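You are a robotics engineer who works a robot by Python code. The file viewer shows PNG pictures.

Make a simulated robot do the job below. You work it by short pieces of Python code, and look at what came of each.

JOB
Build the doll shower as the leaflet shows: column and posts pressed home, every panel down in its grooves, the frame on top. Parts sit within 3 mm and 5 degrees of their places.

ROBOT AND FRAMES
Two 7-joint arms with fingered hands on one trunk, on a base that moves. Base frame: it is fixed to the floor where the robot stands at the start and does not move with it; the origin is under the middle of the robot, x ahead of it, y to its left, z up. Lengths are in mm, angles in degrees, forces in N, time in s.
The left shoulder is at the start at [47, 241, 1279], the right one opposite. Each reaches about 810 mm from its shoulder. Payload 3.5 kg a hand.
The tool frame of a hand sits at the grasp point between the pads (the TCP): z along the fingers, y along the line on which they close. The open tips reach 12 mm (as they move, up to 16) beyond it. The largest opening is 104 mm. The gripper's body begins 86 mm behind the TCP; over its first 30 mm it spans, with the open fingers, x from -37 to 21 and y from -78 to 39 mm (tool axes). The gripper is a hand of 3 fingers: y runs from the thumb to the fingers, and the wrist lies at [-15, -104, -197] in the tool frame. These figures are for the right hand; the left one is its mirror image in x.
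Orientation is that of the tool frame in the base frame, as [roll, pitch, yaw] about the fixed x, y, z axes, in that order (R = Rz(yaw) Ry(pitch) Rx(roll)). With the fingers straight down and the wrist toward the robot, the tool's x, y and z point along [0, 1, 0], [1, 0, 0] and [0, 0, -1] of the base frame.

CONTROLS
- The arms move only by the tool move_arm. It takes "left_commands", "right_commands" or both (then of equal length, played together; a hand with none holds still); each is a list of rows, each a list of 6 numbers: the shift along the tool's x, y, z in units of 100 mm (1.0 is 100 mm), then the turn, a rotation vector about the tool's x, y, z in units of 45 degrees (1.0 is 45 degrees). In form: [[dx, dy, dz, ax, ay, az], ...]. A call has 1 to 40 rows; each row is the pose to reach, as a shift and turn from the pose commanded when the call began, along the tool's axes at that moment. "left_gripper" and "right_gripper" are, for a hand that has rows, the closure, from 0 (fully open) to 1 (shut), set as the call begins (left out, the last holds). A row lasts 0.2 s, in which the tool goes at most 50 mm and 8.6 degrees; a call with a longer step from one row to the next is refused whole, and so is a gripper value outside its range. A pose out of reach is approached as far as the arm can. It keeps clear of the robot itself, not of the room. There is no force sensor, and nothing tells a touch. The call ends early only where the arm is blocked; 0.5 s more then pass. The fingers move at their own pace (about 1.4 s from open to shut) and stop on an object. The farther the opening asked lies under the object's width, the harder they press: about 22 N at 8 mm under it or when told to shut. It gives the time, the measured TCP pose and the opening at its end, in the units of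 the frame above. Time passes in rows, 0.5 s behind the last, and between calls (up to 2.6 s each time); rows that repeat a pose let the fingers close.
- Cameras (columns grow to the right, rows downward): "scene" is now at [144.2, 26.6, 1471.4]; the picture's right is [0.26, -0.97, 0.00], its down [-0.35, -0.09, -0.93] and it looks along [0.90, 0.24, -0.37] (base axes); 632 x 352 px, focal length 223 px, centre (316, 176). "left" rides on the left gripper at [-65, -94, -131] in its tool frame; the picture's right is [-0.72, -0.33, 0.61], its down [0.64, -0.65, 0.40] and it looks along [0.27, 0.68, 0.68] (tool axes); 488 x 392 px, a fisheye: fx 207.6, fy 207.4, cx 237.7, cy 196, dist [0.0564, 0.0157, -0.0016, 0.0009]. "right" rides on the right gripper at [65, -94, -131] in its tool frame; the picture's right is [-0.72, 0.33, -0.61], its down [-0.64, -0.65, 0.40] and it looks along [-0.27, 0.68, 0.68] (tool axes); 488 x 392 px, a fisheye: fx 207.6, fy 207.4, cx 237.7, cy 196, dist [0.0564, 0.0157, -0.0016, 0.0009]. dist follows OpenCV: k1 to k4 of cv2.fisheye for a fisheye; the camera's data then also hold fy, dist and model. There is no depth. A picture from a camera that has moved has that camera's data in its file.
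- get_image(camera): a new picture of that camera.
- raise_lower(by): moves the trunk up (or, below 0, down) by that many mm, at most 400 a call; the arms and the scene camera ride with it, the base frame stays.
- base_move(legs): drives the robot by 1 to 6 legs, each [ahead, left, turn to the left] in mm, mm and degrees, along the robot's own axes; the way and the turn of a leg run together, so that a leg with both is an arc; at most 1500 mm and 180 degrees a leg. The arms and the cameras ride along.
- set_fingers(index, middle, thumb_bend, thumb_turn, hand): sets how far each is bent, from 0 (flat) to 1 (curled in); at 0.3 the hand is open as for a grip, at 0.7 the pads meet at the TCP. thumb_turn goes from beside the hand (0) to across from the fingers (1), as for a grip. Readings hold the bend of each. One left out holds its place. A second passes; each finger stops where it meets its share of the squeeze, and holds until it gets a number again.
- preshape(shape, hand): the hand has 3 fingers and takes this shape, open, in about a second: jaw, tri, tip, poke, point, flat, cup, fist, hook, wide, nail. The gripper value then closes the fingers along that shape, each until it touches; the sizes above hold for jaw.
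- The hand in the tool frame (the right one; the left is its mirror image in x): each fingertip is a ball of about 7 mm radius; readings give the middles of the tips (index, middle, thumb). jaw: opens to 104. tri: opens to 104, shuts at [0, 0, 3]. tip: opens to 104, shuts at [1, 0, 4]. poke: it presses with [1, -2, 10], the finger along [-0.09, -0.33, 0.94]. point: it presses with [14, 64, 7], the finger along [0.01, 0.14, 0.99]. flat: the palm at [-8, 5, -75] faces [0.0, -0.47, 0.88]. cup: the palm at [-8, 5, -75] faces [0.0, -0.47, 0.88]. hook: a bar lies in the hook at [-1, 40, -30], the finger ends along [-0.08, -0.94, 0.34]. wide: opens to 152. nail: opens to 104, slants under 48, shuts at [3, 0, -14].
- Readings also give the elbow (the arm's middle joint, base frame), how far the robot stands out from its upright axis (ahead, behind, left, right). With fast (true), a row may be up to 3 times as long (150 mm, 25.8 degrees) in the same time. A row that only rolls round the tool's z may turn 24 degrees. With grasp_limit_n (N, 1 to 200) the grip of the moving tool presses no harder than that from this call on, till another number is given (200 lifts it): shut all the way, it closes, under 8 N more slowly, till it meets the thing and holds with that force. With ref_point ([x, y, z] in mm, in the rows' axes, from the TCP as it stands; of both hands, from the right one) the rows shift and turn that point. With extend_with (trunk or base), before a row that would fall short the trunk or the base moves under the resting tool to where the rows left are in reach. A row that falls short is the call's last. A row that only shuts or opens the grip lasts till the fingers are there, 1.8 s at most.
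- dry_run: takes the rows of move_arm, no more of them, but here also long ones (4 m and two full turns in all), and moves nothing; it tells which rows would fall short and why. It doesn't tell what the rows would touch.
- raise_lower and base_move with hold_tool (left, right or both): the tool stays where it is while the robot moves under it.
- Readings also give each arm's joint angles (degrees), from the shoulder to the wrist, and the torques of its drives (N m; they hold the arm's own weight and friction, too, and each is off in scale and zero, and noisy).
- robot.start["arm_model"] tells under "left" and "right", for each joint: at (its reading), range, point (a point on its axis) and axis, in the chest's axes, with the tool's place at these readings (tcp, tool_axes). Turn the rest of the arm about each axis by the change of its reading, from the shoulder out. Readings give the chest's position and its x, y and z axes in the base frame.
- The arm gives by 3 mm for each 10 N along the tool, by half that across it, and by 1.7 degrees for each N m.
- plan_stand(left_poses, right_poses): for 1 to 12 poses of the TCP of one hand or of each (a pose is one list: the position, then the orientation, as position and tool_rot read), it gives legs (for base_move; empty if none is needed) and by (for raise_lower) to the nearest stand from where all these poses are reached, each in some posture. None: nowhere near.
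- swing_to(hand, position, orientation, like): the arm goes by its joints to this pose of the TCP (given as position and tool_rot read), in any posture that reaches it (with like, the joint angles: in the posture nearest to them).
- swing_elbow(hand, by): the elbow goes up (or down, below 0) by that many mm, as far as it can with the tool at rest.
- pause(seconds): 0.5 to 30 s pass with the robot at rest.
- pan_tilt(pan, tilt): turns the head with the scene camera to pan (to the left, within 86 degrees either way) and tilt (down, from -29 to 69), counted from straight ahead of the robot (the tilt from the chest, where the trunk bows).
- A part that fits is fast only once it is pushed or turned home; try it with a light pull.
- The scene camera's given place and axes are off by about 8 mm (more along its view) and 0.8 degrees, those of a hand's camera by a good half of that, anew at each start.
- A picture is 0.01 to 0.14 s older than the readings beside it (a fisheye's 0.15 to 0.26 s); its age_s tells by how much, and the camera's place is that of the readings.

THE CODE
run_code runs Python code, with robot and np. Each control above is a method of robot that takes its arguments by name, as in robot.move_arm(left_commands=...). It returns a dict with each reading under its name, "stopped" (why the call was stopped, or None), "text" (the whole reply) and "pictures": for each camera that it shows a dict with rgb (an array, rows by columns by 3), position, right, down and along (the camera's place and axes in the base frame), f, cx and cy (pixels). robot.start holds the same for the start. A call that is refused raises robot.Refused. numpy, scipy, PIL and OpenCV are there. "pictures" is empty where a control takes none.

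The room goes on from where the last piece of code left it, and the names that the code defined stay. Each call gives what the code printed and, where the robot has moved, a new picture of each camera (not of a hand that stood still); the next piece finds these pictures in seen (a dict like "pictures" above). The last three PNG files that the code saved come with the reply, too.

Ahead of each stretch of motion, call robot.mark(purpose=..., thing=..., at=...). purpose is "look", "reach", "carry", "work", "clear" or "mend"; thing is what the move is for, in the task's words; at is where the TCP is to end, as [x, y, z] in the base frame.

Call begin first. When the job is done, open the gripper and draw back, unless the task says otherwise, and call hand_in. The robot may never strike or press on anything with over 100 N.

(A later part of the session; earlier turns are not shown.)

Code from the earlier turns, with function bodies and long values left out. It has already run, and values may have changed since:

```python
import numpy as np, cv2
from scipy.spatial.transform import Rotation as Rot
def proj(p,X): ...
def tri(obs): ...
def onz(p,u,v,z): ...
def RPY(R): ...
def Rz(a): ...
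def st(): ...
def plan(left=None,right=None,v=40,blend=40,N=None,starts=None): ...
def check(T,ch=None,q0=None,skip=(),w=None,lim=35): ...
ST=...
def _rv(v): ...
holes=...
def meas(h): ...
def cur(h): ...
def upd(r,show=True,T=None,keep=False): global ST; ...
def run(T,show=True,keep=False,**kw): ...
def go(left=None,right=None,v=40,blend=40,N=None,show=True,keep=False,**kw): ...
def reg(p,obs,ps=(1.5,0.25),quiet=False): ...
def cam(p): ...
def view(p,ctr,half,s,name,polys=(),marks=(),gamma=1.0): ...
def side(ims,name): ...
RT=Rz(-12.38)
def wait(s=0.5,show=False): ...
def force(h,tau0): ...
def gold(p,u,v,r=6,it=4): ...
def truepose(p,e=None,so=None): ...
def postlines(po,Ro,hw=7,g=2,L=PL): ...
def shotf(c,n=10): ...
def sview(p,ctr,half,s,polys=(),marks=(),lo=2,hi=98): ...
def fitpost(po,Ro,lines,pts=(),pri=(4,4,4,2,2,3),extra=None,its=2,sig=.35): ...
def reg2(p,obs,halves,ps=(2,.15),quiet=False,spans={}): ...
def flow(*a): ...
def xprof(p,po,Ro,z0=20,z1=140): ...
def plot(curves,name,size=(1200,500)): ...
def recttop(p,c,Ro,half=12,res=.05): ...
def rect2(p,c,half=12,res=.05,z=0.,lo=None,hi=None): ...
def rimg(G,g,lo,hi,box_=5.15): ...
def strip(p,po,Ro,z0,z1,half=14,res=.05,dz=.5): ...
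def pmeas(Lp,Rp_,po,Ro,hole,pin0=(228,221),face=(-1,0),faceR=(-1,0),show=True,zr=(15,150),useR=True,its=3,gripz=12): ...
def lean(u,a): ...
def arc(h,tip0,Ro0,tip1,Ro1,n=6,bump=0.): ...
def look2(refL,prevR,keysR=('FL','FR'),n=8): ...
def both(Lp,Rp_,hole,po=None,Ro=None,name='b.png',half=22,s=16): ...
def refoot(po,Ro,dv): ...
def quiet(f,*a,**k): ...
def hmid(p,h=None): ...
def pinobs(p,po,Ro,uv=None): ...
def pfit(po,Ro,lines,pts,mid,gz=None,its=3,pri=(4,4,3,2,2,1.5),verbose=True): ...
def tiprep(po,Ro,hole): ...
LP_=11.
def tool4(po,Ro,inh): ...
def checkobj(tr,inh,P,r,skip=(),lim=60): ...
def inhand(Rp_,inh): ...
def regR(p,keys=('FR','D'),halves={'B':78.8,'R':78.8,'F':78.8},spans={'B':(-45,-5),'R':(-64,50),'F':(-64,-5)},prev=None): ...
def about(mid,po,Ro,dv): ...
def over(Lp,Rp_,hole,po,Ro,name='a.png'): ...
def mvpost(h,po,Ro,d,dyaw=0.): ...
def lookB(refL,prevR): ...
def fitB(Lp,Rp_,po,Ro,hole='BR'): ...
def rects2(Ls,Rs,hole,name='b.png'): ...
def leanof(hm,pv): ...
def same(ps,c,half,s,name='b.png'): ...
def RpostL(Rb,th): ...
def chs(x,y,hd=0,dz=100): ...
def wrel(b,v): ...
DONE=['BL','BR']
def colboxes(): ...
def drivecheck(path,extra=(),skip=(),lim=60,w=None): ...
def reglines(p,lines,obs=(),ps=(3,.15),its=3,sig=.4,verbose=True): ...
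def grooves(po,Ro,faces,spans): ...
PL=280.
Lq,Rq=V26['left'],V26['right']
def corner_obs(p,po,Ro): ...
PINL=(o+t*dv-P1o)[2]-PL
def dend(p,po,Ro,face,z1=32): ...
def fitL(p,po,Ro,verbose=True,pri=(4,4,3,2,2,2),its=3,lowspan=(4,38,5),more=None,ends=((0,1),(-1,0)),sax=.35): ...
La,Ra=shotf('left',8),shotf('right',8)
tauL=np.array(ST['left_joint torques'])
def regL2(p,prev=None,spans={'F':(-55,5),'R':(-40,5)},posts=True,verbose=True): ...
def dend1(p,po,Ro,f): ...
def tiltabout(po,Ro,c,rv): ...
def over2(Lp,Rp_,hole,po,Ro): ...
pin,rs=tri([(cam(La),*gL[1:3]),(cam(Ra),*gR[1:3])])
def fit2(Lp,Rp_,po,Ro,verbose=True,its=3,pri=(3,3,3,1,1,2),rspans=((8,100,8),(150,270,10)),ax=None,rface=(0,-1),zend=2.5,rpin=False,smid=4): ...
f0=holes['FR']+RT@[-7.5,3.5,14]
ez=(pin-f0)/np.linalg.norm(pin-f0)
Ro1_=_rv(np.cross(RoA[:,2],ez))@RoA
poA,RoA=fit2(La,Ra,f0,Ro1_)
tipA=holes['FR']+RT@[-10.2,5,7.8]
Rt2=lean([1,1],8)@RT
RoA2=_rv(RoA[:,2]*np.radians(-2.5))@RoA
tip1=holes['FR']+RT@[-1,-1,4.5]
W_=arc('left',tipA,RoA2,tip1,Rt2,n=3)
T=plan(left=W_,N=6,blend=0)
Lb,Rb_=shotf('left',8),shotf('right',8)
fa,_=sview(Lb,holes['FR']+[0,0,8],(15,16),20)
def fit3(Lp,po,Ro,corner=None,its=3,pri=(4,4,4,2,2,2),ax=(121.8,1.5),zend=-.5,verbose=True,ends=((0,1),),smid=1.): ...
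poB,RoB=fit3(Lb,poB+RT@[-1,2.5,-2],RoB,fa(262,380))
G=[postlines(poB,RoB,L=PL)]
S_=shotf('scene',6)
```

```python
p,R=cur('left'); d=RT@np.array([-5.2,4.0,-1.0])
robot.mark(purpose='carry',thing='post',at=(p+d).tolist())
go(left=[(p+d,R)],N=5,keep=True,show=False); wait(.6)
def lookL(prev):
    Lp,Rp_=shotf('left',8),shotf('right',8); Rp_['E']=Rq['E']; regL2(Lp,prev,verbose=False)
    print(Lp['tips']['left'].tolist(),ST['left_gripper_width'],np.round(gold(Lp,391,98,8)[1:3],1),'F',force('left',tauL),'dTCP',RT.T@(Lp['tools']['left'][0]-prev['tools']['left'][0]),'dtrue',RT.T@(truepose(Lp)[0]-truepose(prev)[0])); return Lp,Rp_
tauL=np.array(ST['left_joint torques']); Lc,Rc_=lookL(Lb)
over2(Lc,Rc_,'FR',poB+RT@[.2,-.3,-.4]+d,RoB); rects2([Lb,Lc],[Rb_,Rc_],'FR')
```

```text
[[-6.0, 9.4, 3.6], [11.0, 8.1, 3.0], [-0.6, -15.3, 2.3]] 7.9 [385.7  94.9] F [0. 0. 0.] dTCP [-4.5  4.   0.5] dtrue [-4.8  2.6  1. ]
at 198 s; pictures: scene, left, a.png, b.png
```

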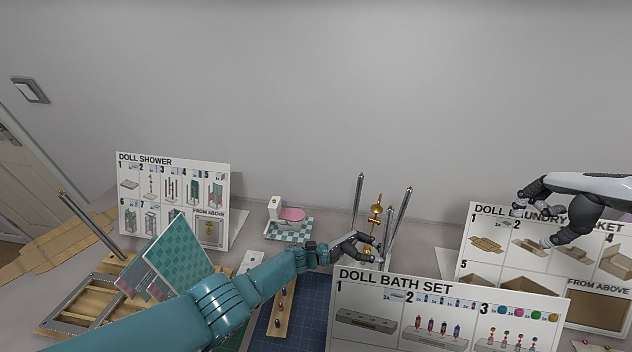

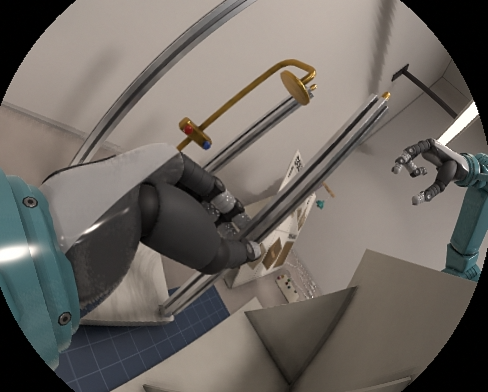

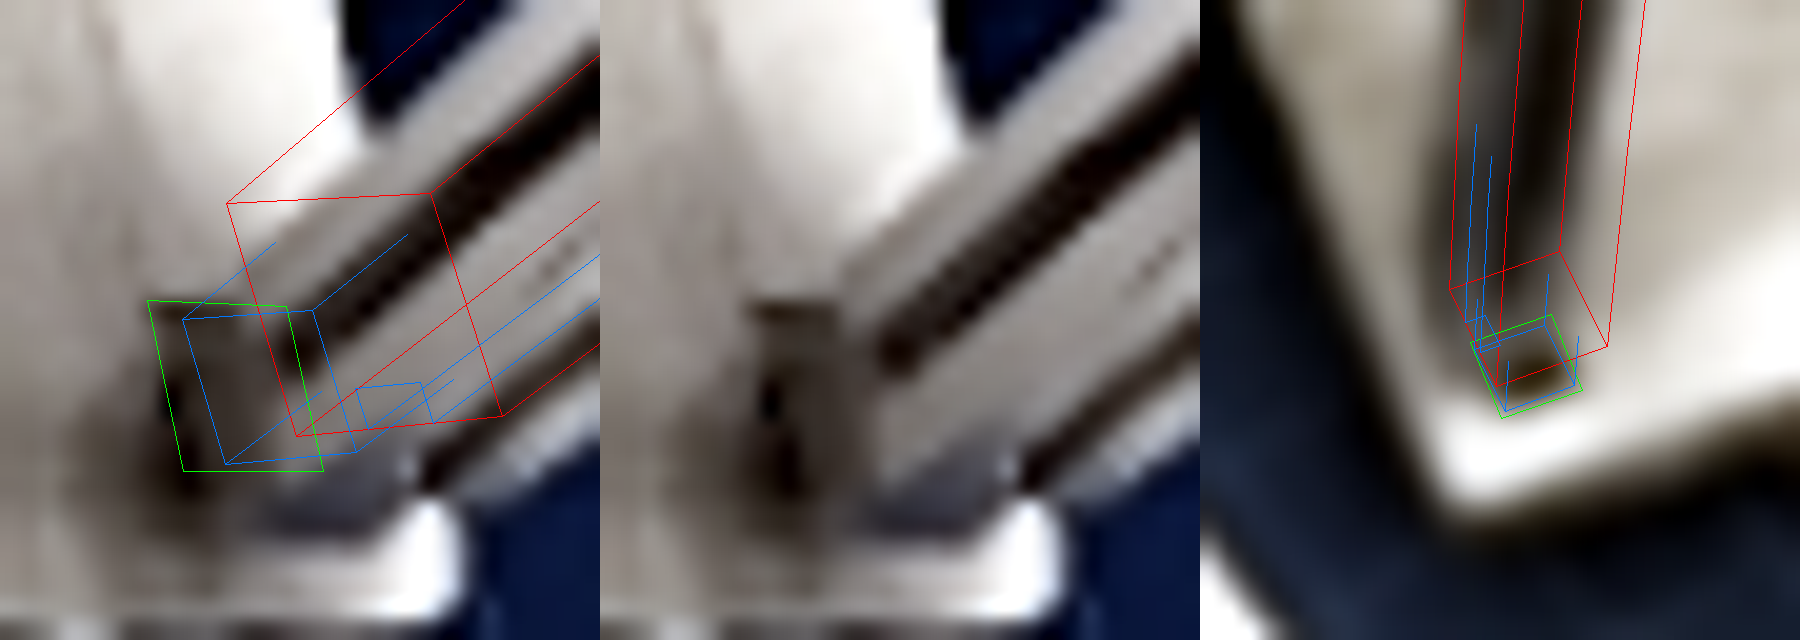

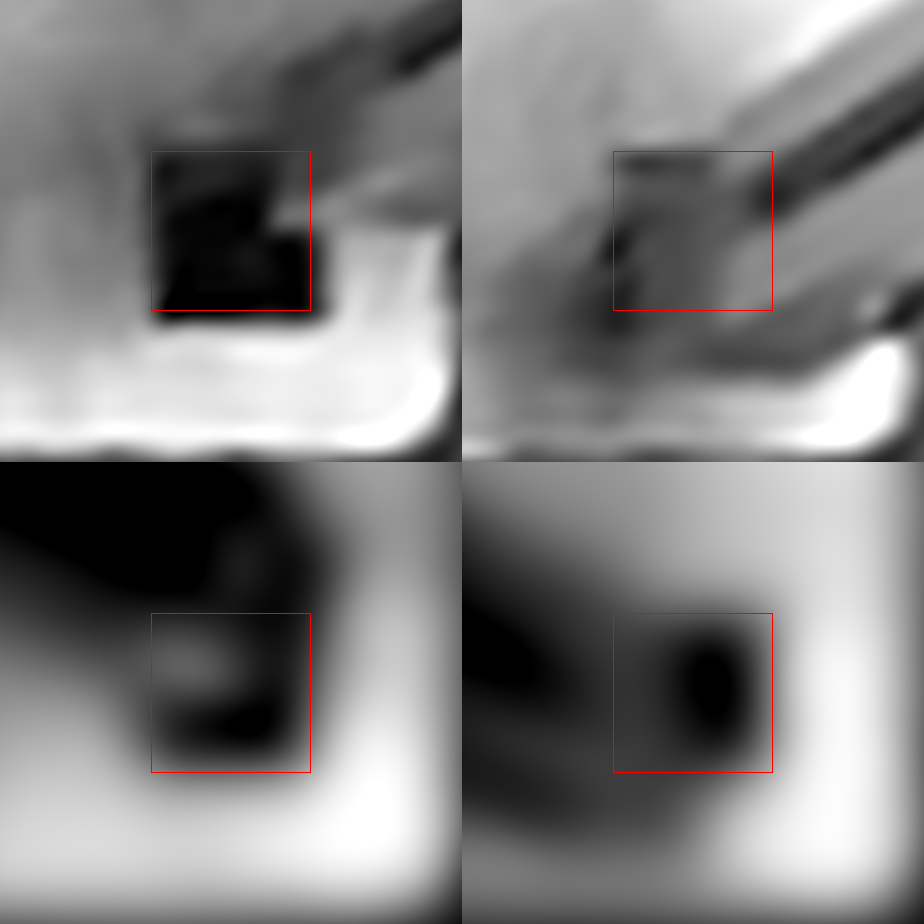

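```python
r=robot.set_fingers(thumb_turn=1.0,hand='left'); upd(r,False,None,True); print(r['text'][:900])
Ld,Rd=lookL(Lc)
wait(1.0); Le,Re_=lookL(Ld)
rects2([Lc,Ld,Le],[Rc_,Rd,Re_],'FR')
```

```text
clock: 198.4
left_position: [959.5, -74.0, 933.8]
left_tool_rot: [-14.0, 85.6, -122.4]
left_gripper_width: 10.0
left_shape: fingers
left_bend: [0.69, 0.7, 0.65, 1.0]
left_fingertips: [[-6.0, 9.4, 3.6], [11.0, 8.1, 3.0], [-0.6, -15.3, 2.3]]
left_joint angles: [40.0, -2.3, -38.1, 26.4, 138.3, -58.4, -35.1]
left_joint torques: [12.88, -2.88, 1.6, 4.42, 0.65, -0.85, 0.09]
left_elbow: [704.4, 215.3, 1070.4]
right_position: [918.6, -284.6, 1156.5]
right_tool_rot: [178.7, -5.3, 105.4]
right_gripper_width: 44.8
right_shape: tip
right_bend: [0.52, 0.93, 0.53, 1.0]
right_fingertips: [[0.0, 29.9, 4.2], [-9.9, -3.5, -47.8], [1.3, -30.9, 3.1]]
right_joint angles: [48.8, 64.1, -24.7, 122.1, 70.9, -83.2, 29.9]
right_joint torques: [7.48, 5.96, 5.63, 0.99, -0.2, 0.58, 0.11]
right_elbow: [634.0, -502.6, 1216.3]
trunk travel left (down, up): [-394.0, 360.0]
robot x, y, heading: [468.9, 3.3, 0.5]
stands ou
[[-6.0, 9.4, 3.6], [11.0, 8.1, 3.0], [-0.6, -15.3, 2.3]] 10.0 [382.2  93.9] F [-0.3  0.8  0.6] dTCP [-0.1 -0.1  0. ] dtrue [-0.2 -0.2 -0.1]
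[[-6.0, 9.4, 3.6], [11.0, 8.1, 3.0], [-0.6, -15.3, 2.3]] 10.0 [383.7  94.5] F [-0.3  1.   0.3] dTCP [ 0.1  0.1 -0.1] dtrue [ 0.1  0.1 -0.1]
at 199 s; pictures: scene, b.png
```

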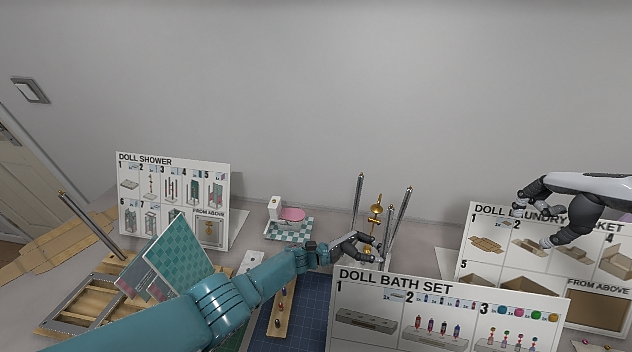

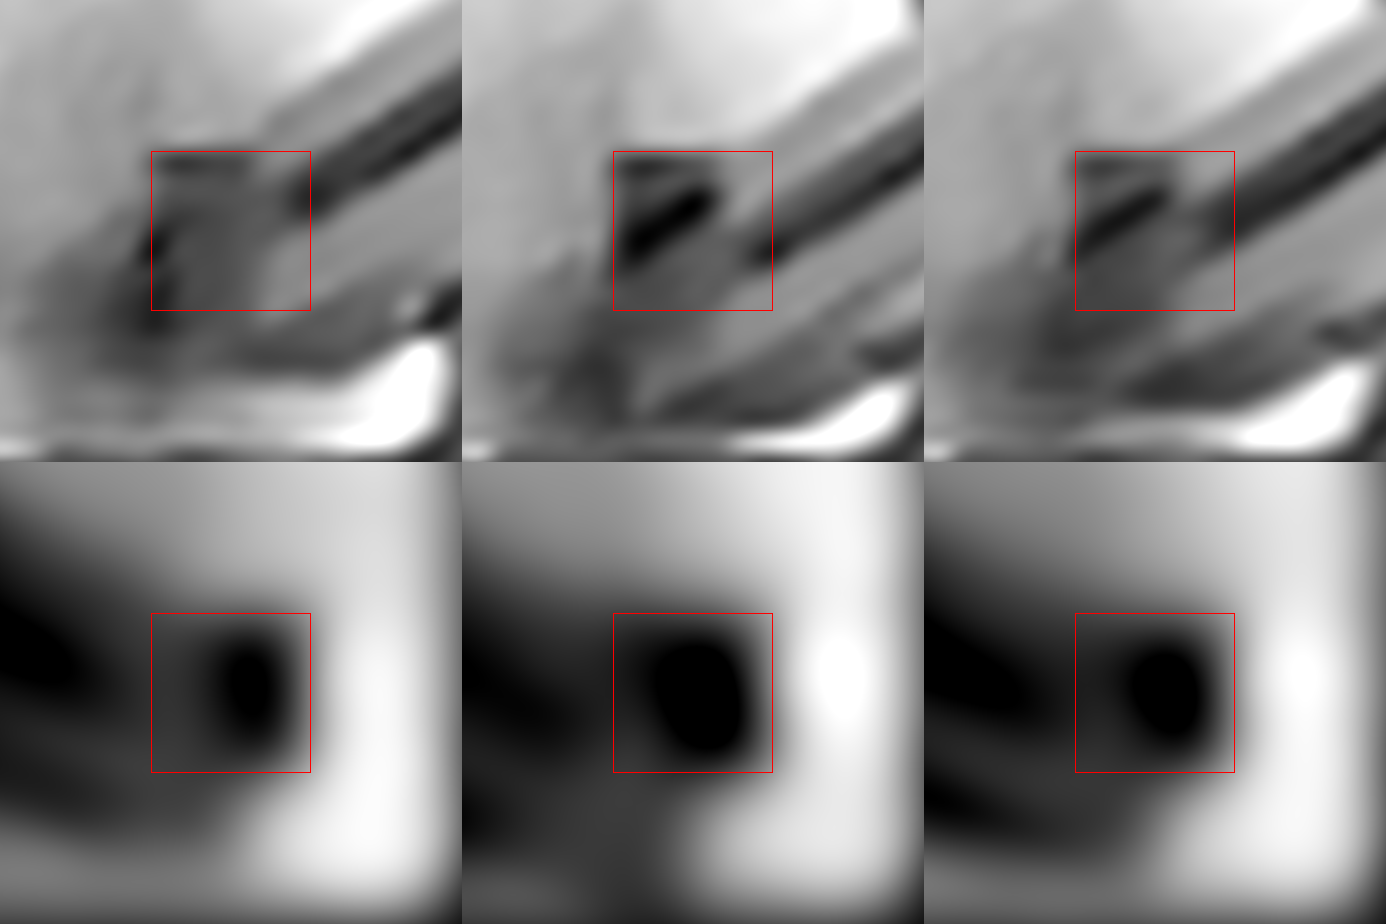

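```python
for i in range(3):
    wait(.5); p_=shotf('left',4); print(ST['clock'],np.round(gold(p_,384,95,8)[1:3],2),ST['left_gripper_width'],ST['left_fingertips'],np.round(flow(Le,p_,(178,300),7),2))
```

```text
199.9 [383.6  94.5] 10.0 [[-6.0, 9.4, 3.6], [11.0, 8.1, 3.0], [-0.6, -15.3, 2.3]] [-0.2  0.3  1. ]
200.4 [383.4  94.6] 10.0 [[-6.0, 9.4, 3.6], [11.0, 8.1, 3.0], [-0.6, -15.3, 2.3]] [-0.1  0.3  1. ]
200.9 [383.4  94.6] 10.0 [[-6.0, 9.4, 3.6], [11.0, 8.1, 3.0], [-0.6, -15.3, 2.3]] [-0.1  0.3  1. ]
at 201 s; pictures: scene
```

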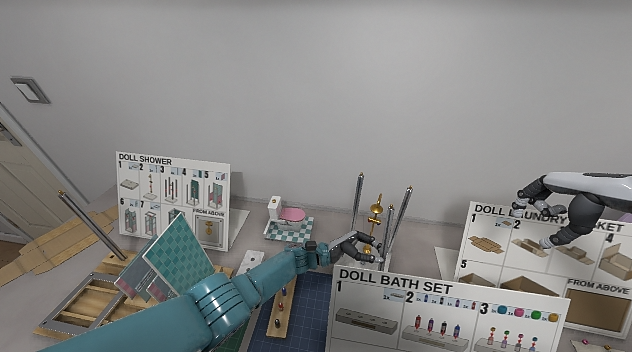

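```python
Lf,Rf=lookL(Le); Sf=shotf('scene',8)
def regS(p):
    p.pop('E',None); obs=[]
    for k in DONE:
        X=holes[k]+[0,0,PL+6.3]; obs.append((X,gold(p,*proj(cam(p),X),3.5)))
    reg(p,obs,ps=(2,.1)); return p
regS(Sf)
gR=gold(Rf,*proj(cam(Rf),poB+RoB[:,2]*(PL+6.3)+RT@[6,2,0]),4); gS=gold(Sf,*proj(cam(Sf),poB+RoB[:,2]*(PL+6.3)+RT@[6,0,0]),3.5); gL=gold(Lf,384,95,8)
print(gR[1:3],gS[1:3]); pin,rs=tri([(cam(Lf),*gL[1:3]),(cam(Rf),*gR[1:3]),(cam(Sf),*gS[1:3])]); print(RT.T@(pin-holes['FR']),rs)
for k in DONE:
    X=holes[k]+[0,0,PL+6.3]; print(k,'R',np.round(np.array(gold(Rf,*proj(cam(Rf),X),4)[1:3])-proj(cam(Rf),X),2))
f0=holes['FR']+RT@[-5.5,4,15.5]; ez=(pin-f0)/np.linalg.norm(pin-f0); Ro1_=_rv(np.cross(RoB[:,2],ez))@RoB
poF,RoF=fit2(Lf,Rf,f0,Ro1_,zend=1,rpin=True,smid=2); tiprep(poF,RoF,'FR'); over2(Lf,Rf,'FR',poF,RoF)
G=[postlines(poF,RoF,L=PL),postlines(holes['BR'],RT,L=PL)+postlines(holes['BL'],RT,L=PL)]; side([view(Sf,poF+RoF[:,2]*220,(45,45),9,None,G)[1],view(Rf,poF+RoF[:,2]*190+[30,0,0],(55,68),6,None,G)[1]],'b.png')
```

```text
[[-6.0, 9.4, 3.6], [11.0, 8.1, 3.0], [-0.6, -15.3, 2.3]] 10.0 [383.4  94.6] F [-0.3  0.4  0.1] dTCP [ 0.  -0.1  0. ] dtrue [-0.  -0.1  0.1]
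reg scene [-0.37, 1.18, -0.1, -0.03, -0.01, 0.01] res [-0.3, 0.3, 0.2, 0.0]
(np.float64(128.17094580568036), np.float64(100.81920851879774)) (np.float64(390.9558298823273), np.float64(205.8891696392352))
[ 28.6  32.4 298.9] [1.6, 1.2, 0.6]
BL R [ 0.3 -0.6]
BR R [ 0.2 -0.5]
fit res [2.0, -0.6, 0.7, -2.1, -6.0, 5.3, -6.4, 5.8, 0.4, 0.2, -0.0, 0.4, 0.4, 0.4, 0.8, 0.8, 1.1, 0.7, 0.3, 0.2, 0.2, 0.1, 0.1, 0.0, 2.0, 0.1, 0.3, -0.5, 0.3, -0.5, -1.4, -1.2, -2.0, -1.7, -0.5, -0.6, -0.3, -0.6, -0.7, -0.8, 2.5, -2.1, -1.9, -0.8, -0.3, 0.1, -1.9, -1.3, -1.1, -1.1, -0.8, -1.1, -0.4, -0.1, -0.1, -0.0, 0.3, 0.5, -0.9, 1.4, -0.0, -0.3, 0.2, -0.7, -0.4, -2.4] sd [0.25, 0.83, 0.74, 0.43, 0.24, 2.73]
lever 118.2 mid off [-1.9  2.8]
foot [-4.3 -0.7 18.3] tip [-5.6 -2.   7.4] low corner [-0.4  1.6  6.4] tilt [ -7.7   5.4 -10.9]
at 201 s; pictures: a.png, b.png
```

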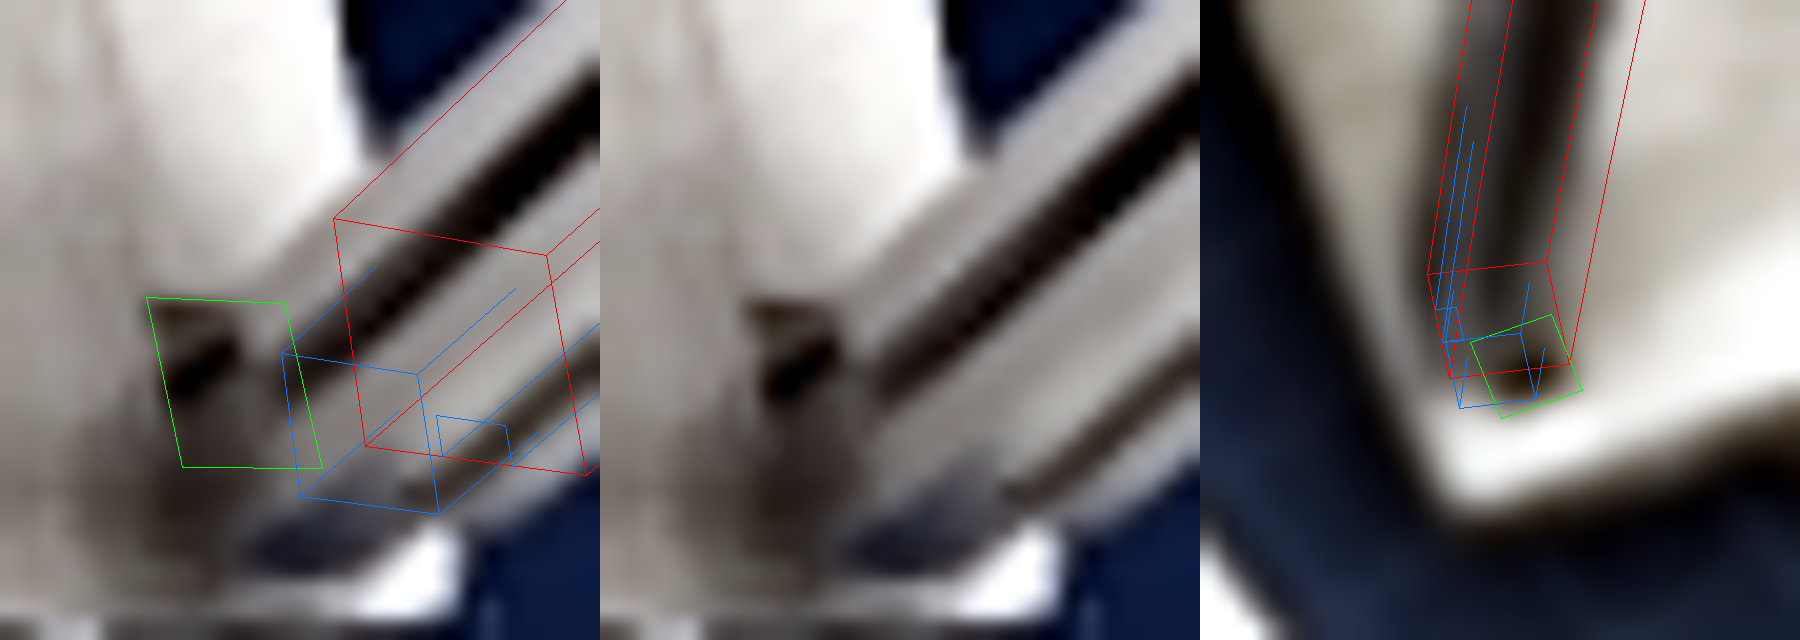

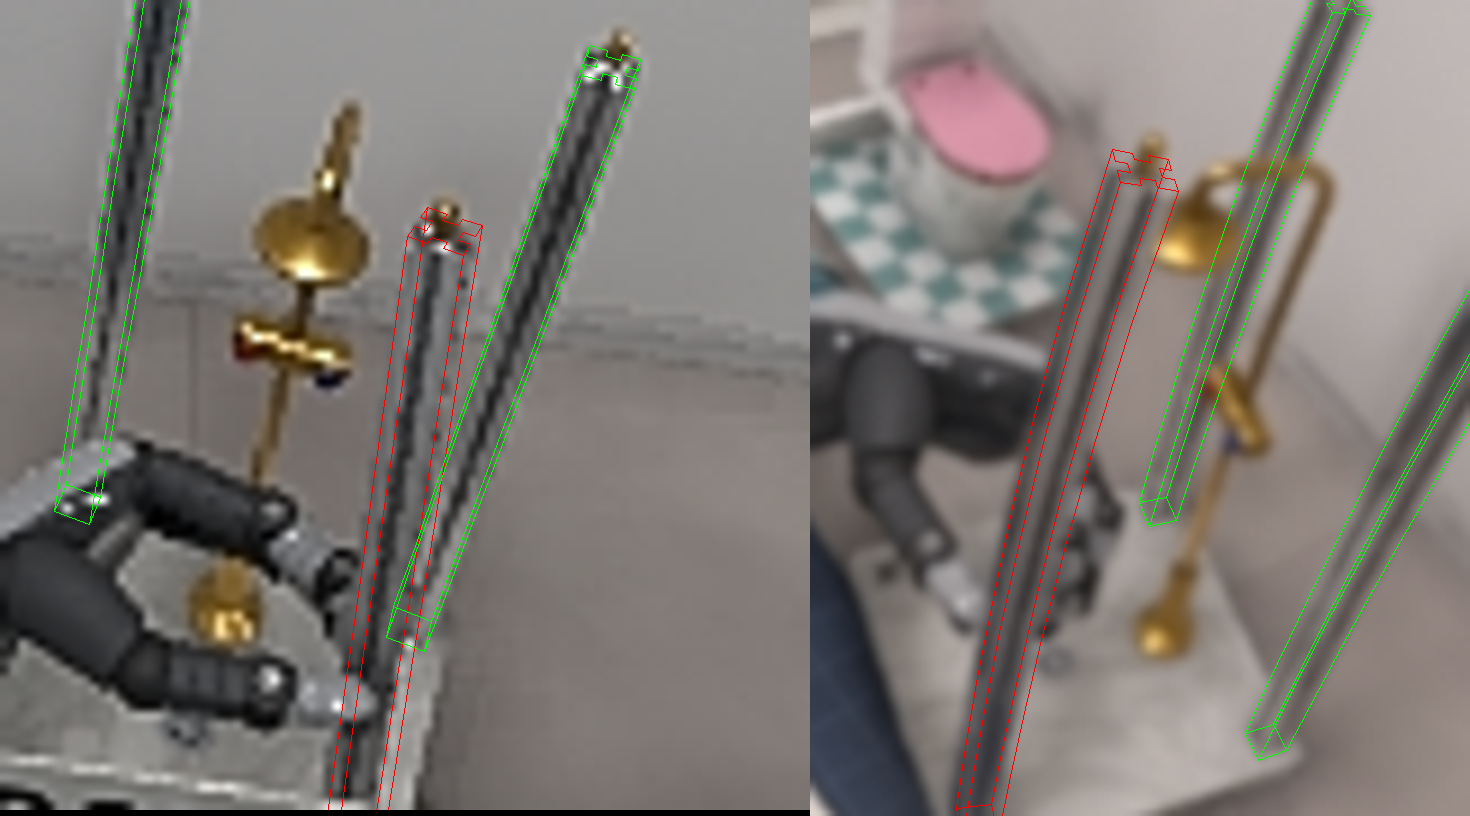

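```python
fa,_=sview(Lf,holes['FR']+[0,0,8],(15,16),20)
def pegfrom(Lp,uv,pin,yaw=0.):
    z=pin[2]-295
    for it in range(3):
        c=onz(cam(Lp),*uv,z); tip=c+RT@[4.3,-4.3,0]; ez,Ro=leanof(pin,tip); Ro=Ro@Rz(yaw); z=(pin-ez*(PL+6.5+11)+Ro@[-4.3,4.3,0])[2]
    return c-Ro@[-4.3,4.3,-11],Ro
poF,RoF=pegfrom(Lf,fa(203,555)[1:3],pin); tiprep(poF,RoF,'FR'); over2(Lf,Rf,'FR',poF,RoF)
pt,Rt_=truepose(Lf); print('mid off',RoF.T@(pt+Rt_@[0,-2.8,3.3]-poF))
side([view(Lf,poF+RoF[:,2]*270,25,12,None,[postlines(poF,RoF,L=PL)])[1],view(Lf,poF+RoF[:,2]*20,25,12,None,[postlines(poF,RoF,L=PL)])[1],view(Lf,poF+RoF[:,2]*150,25,12,None,[postlines(poF,RoF,L=PL)])[1]],'b.png')
```

```text
foot [-6.2  5.9 15.7] tip [-7.5  4.9  4.9] low corner [-3.1  9.3  3.9] tilt [-5.4  7.  -0.3]
mid off [ -0.2  -0.9 119.8]
at 201 s; pictures: a.png, b.png
```

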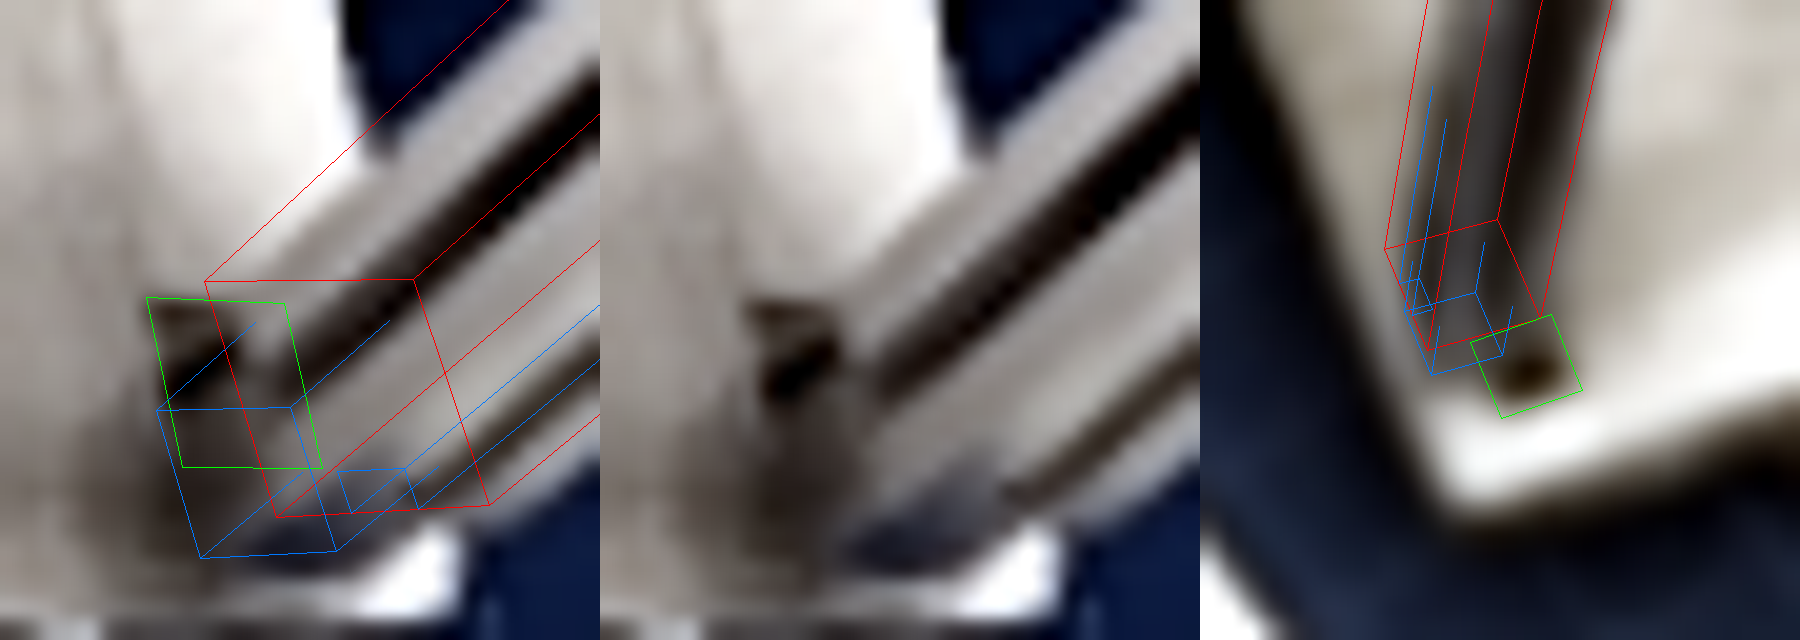

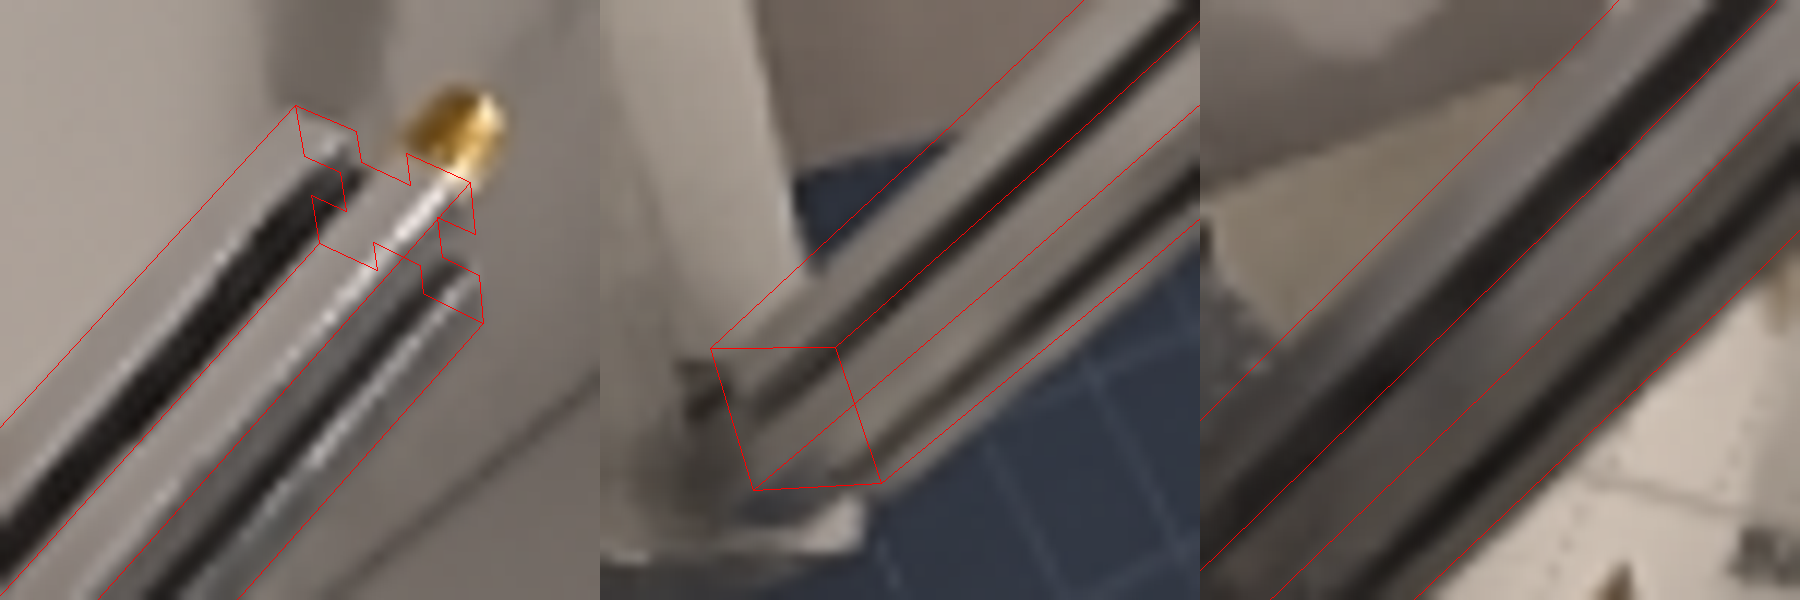

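```python
poF=poF+RT@[-.2,-1.1,-.3]
p,R=cur('left'); d=RT@np.array([6.8,-4.5,-2.3])
robot.mark(purpose='carry',thing='post',at=(p+d).tolist())
go(left=[(p+d,R)],N=6,keep=True,show=False); wait(.7)
Lg,Rg_=lookL(Lf); print(np.round(flow(Lf,Lg,(185,293),6),2))
over2(Lg,Rg_,'FR',poF+d,RoF); rects2([Lb,Lf,Lg],[Rb_,Rf,Rg_],'FR')
```

```text
[[-5.7, 9.1, 3.6], [11.0, 8.1, 3.0], [-0.6, -15.3, 2.3]] 10.1 [382.6  94.6] F [0.1 0.5 0.2] dTCP [ 6.9 -4.8 -1.2] dtrue [ 5.4 -4.3 -0.3]
[-2.1  2.   1. ]
at 203 s; pictures: scene, left, a.png, b.png
```

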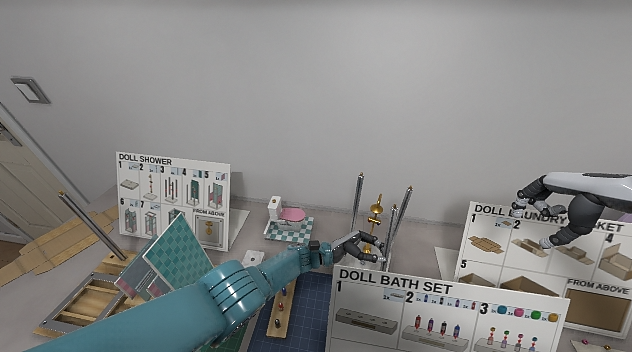

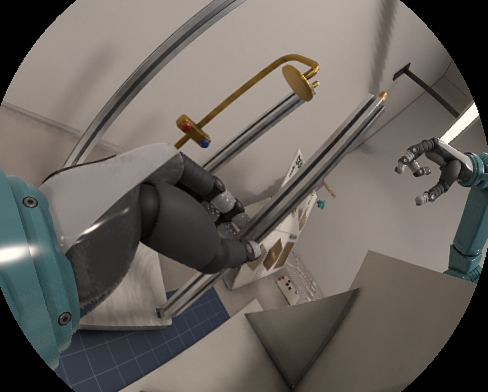

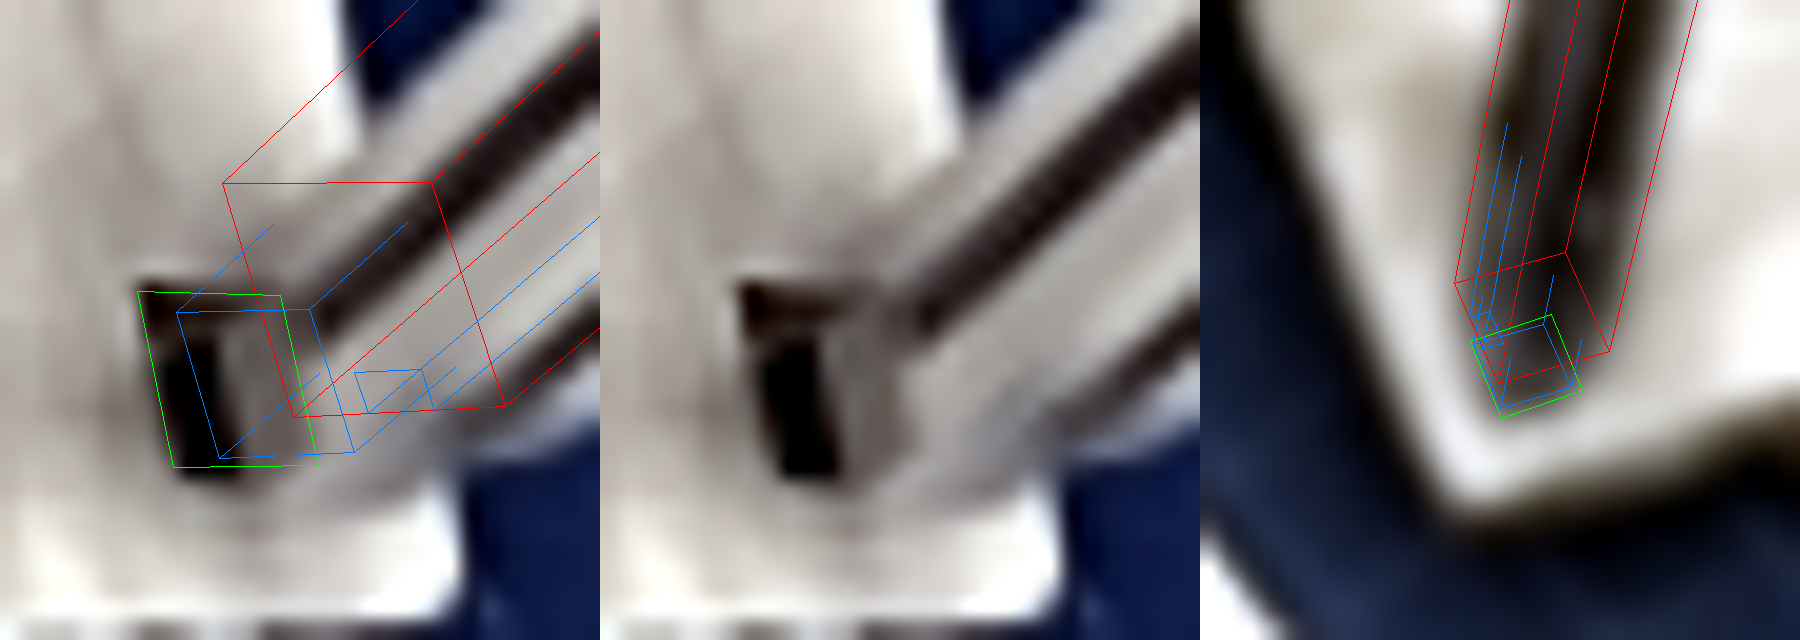

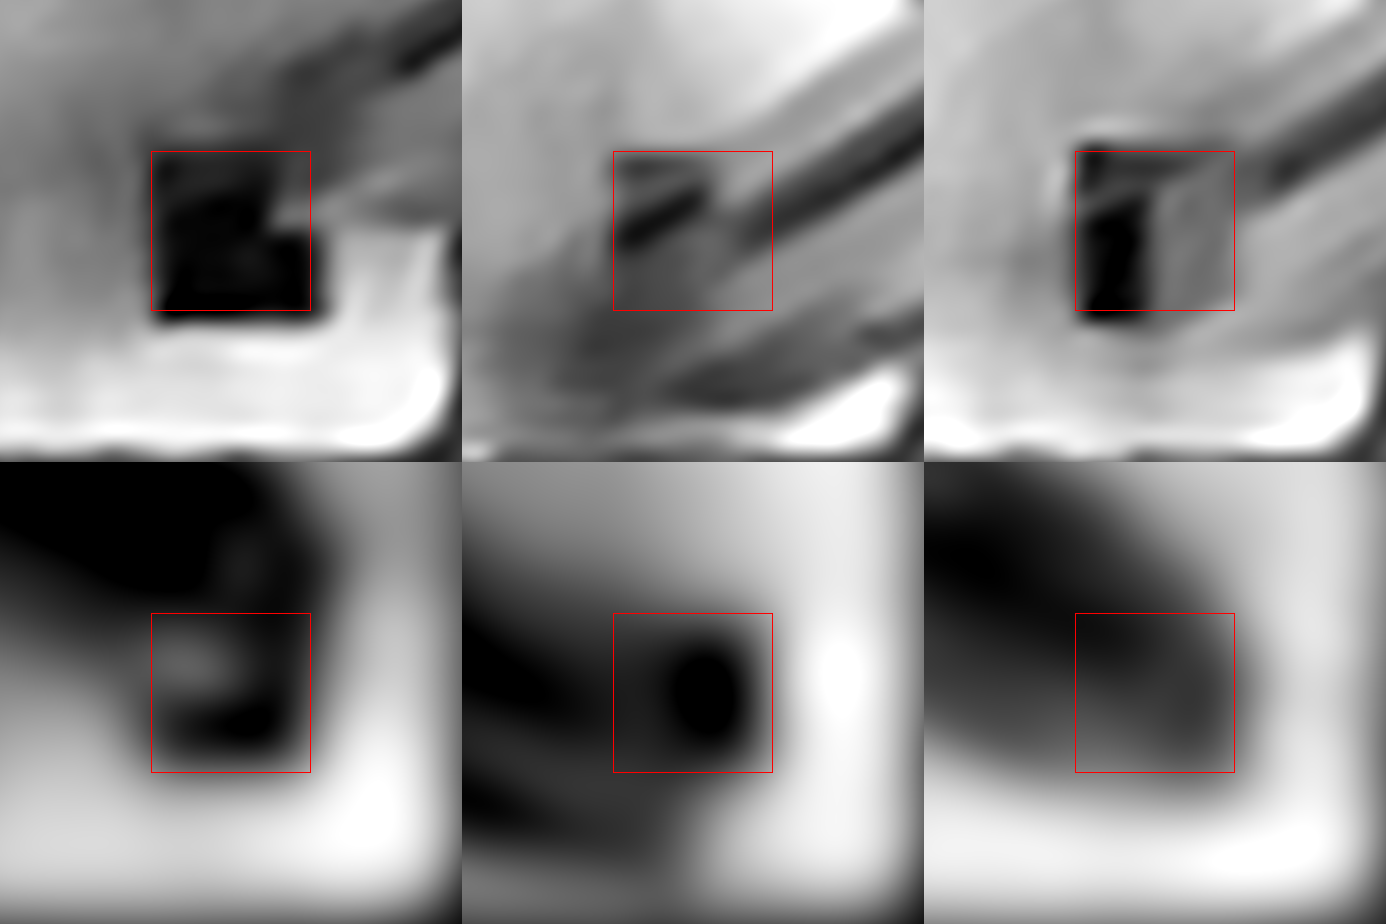

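```python
p,R=cur('left')
ds=[[1.,.3,-1.0],[1.9,.5,-2.2],[2.1,.7,-3.2],[2.5,1.1,-3.8],[3.,1.6,-4.2],[3.5,2.1,-4.6]]
robot.mark(purpose='work',thing='post',at=(p+RT@ds[-1]).tolist())
run({'left':[(p+RT@np.array(x),R) for x in ds]},keep=True,show=False); wait()
Lh,Rh_=lookL(Lg); print(ST['left_joint angles'])
over2(Lh,Rh_,'FR',poF+d+RT@[1.,.5,-3],RoF); rects2([Lg,Lh],[Rg_,Rh_],'FR')
```

```text
[[-5.7, 9.1, 3.6], [11.0, 8.1, 3.0], [-0.6, -15.3, 2.3]] 10.1 [382.7  94.7] F [ 0.2  0.4 -0.4] dTCP [-0.1  0.5  0. ] dtrue [-0.4  3.   0.7]
[47.1, -7.7, -43.3, 8.9, 147.5, -64.6, -42.2]
at 205 s; pictures: scene, a.png, b.png
```

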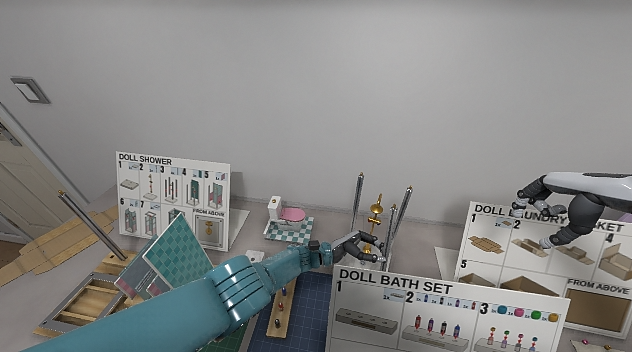

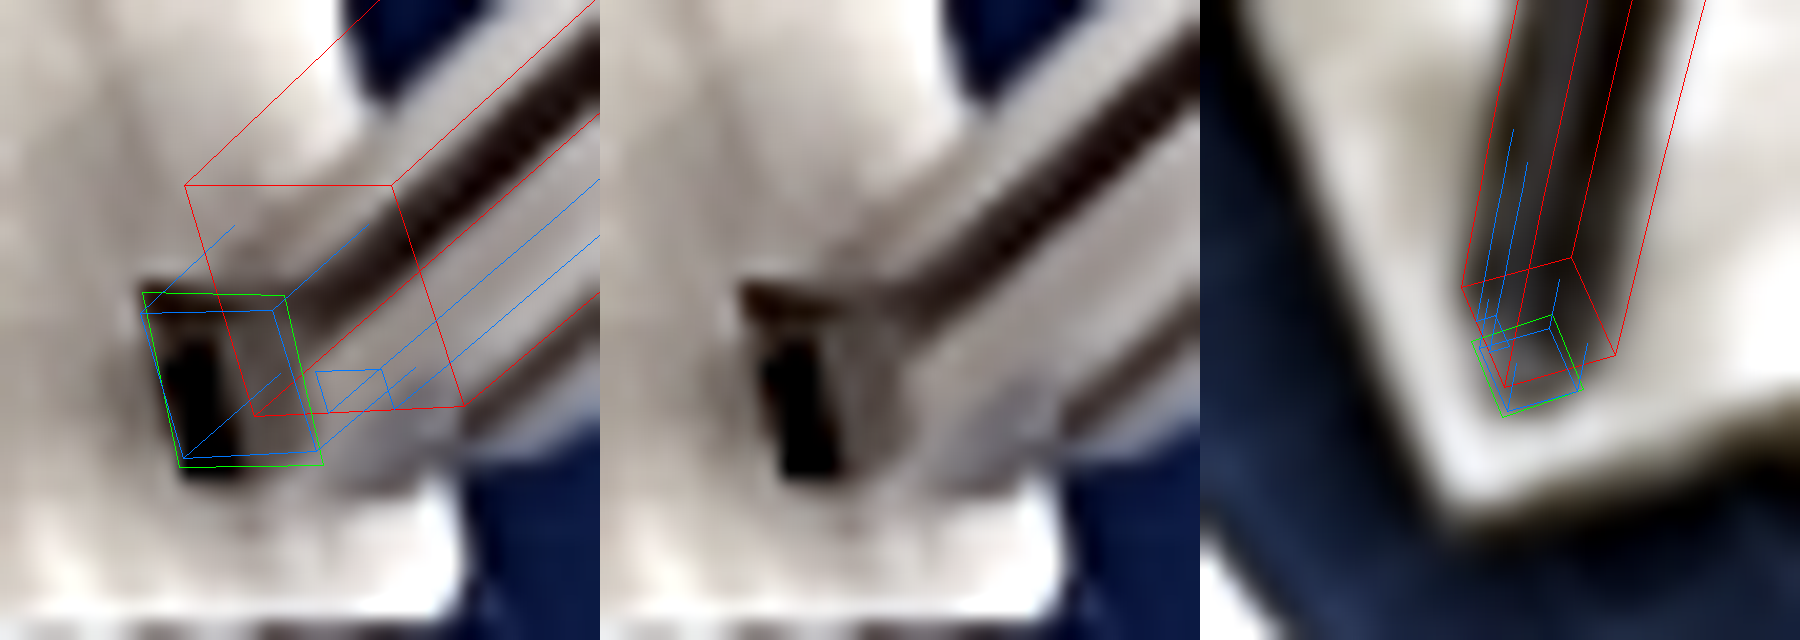

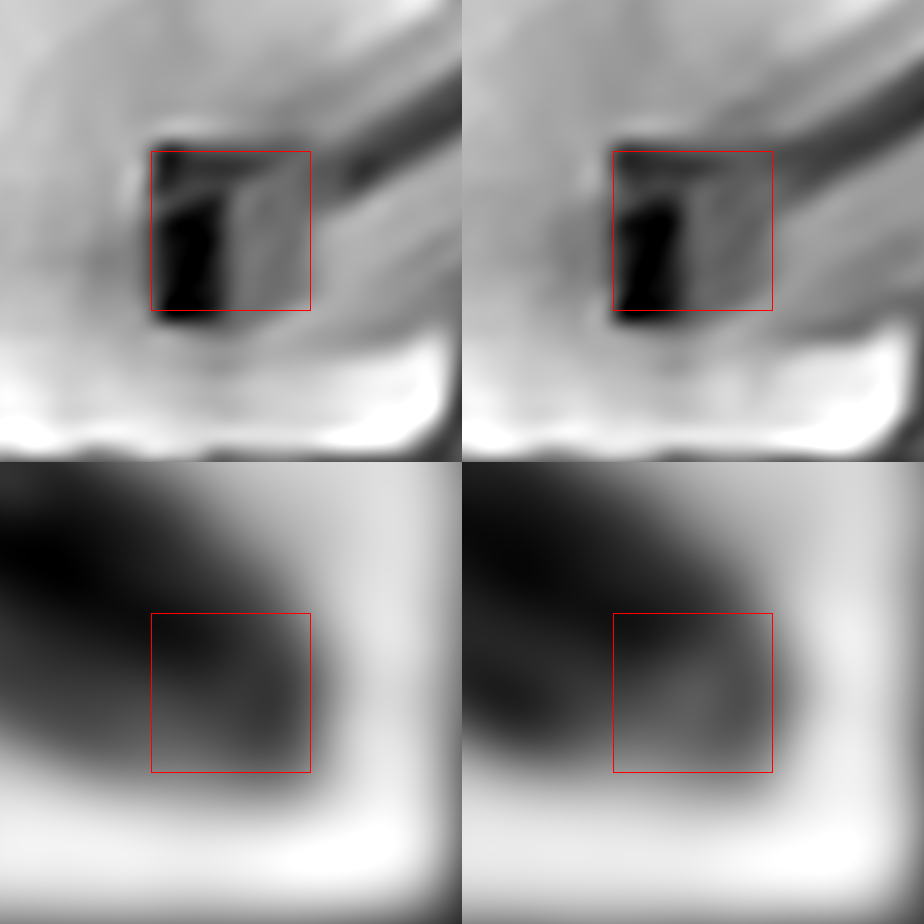

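```python
p,R=cur('left'); robot.mark(purpose='mend',thing='post',at=(meas('left')[0]).tolist())
go(left=[(p+RT@[-2,-1,6],R)],N=2,keep=True,show=False); print(RT.T@(meas('left')[0]-Lh['tools']['left'][0]))
upd(robot.raise_lower(by=-45,hold_tool='both')); wait(.6)
Li,Ri=shotf('left',8),shotf('right',8); regL2(Li,Lh); tauL=np.array(ST['left_joint torques'])
def regRt(p,prev):
    p['E']=prev['E'].copy(); obs=[(holes[k]+[0,0,PL+6.3],gold(p,*proj(cam(p),holes[k]+[0,0,PL+6.3]),4.5)[:3]+(.5,)) for k in ('BL','BR')]
    reg2(p,obs,{'F':78.8,'R':78.8},spans={'F':(-45,30),'R':(-45,45)},ps=(2,.12)); return p
regRt(Ri,Rq); print(np.round(gold(Li,384,95,8)[1:3],1),RT.T@(truepose(Li)[0]-truepose(Lg)[0]),np.round(np.degrees(Rot.from_matrix(truepose(Li)[1]@truepose(Lg)[1].T).as_rotvec()),2))
rects2([Lg,Li],[Rg_,Ri],'FR')
```

```text
[-4.3 -1.6  4.8]
t 206.8 base [468.9, 3.3, 0.5] chest [500.2, 1.9, 1253.5] trunk [-349.0, 405.0]
  left [961.3, -80.5, 939.0] [-14.3, 85.7, -122.6] w 10.1 q [36.7, 7.9, -46.7, 55.8, 139.2, -42.5, -21.6] el [692.6, 267.0, 1001.9]
  right [918.6, -284.8, 1156.6] [178.7, -5.3, 105.3] w 44.8 q [58.3, 63.0, -23.3, 121.8, 75.6, -90.8, 31.1] el [657.4, -500.5, 1187.2]
E [0.66, 3.61, 0.0, -0.01, 0.02, -0.06] [10, 10, 22, 22] res [-1.5, 1.3, 0.3, 0.3, 0.3, 0.2, 0.3, 0.4, 0.4, 0.5, 0.5, 0.6, -0.2, -0.1, -0.1, -0.1, -0.2, -0.1, -0.1, -0.1, -0.1, -1.7, -0.2, -0.1, -0.1, -0.0, 0.0, -0.0, 0.1, 0.1, 0.2, 0.1, 0.2, 0.2, 0.2, 0.1, 0.1, 0.0, -0.0, -0.1, -0.1, -0.2, -0.1, -0.2, 0.0, -0.2, -0.2, -0.0, -0.1, -0.2, -0.1, -0.4, -0.4, -0.1, 0.1, -0.0, -0.1, -0.2, -0.5, -0.4, -0.2, 0.1, 0.3, 0.1, -0.1, -0.1]
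reg2 right [0.1, -0.19, 2.18, 0.03, 0.07, -0.03] pts [-0.5, -0.4, -0.4, 0.3] {'F': (22, 79.0), 'R': (22, 78.8)}
[382.4  94.5] [-3.6 -0.2  5.4] [-0.2  0.  -0.1]
at 207 s; pictures: scene, left, b.png
```

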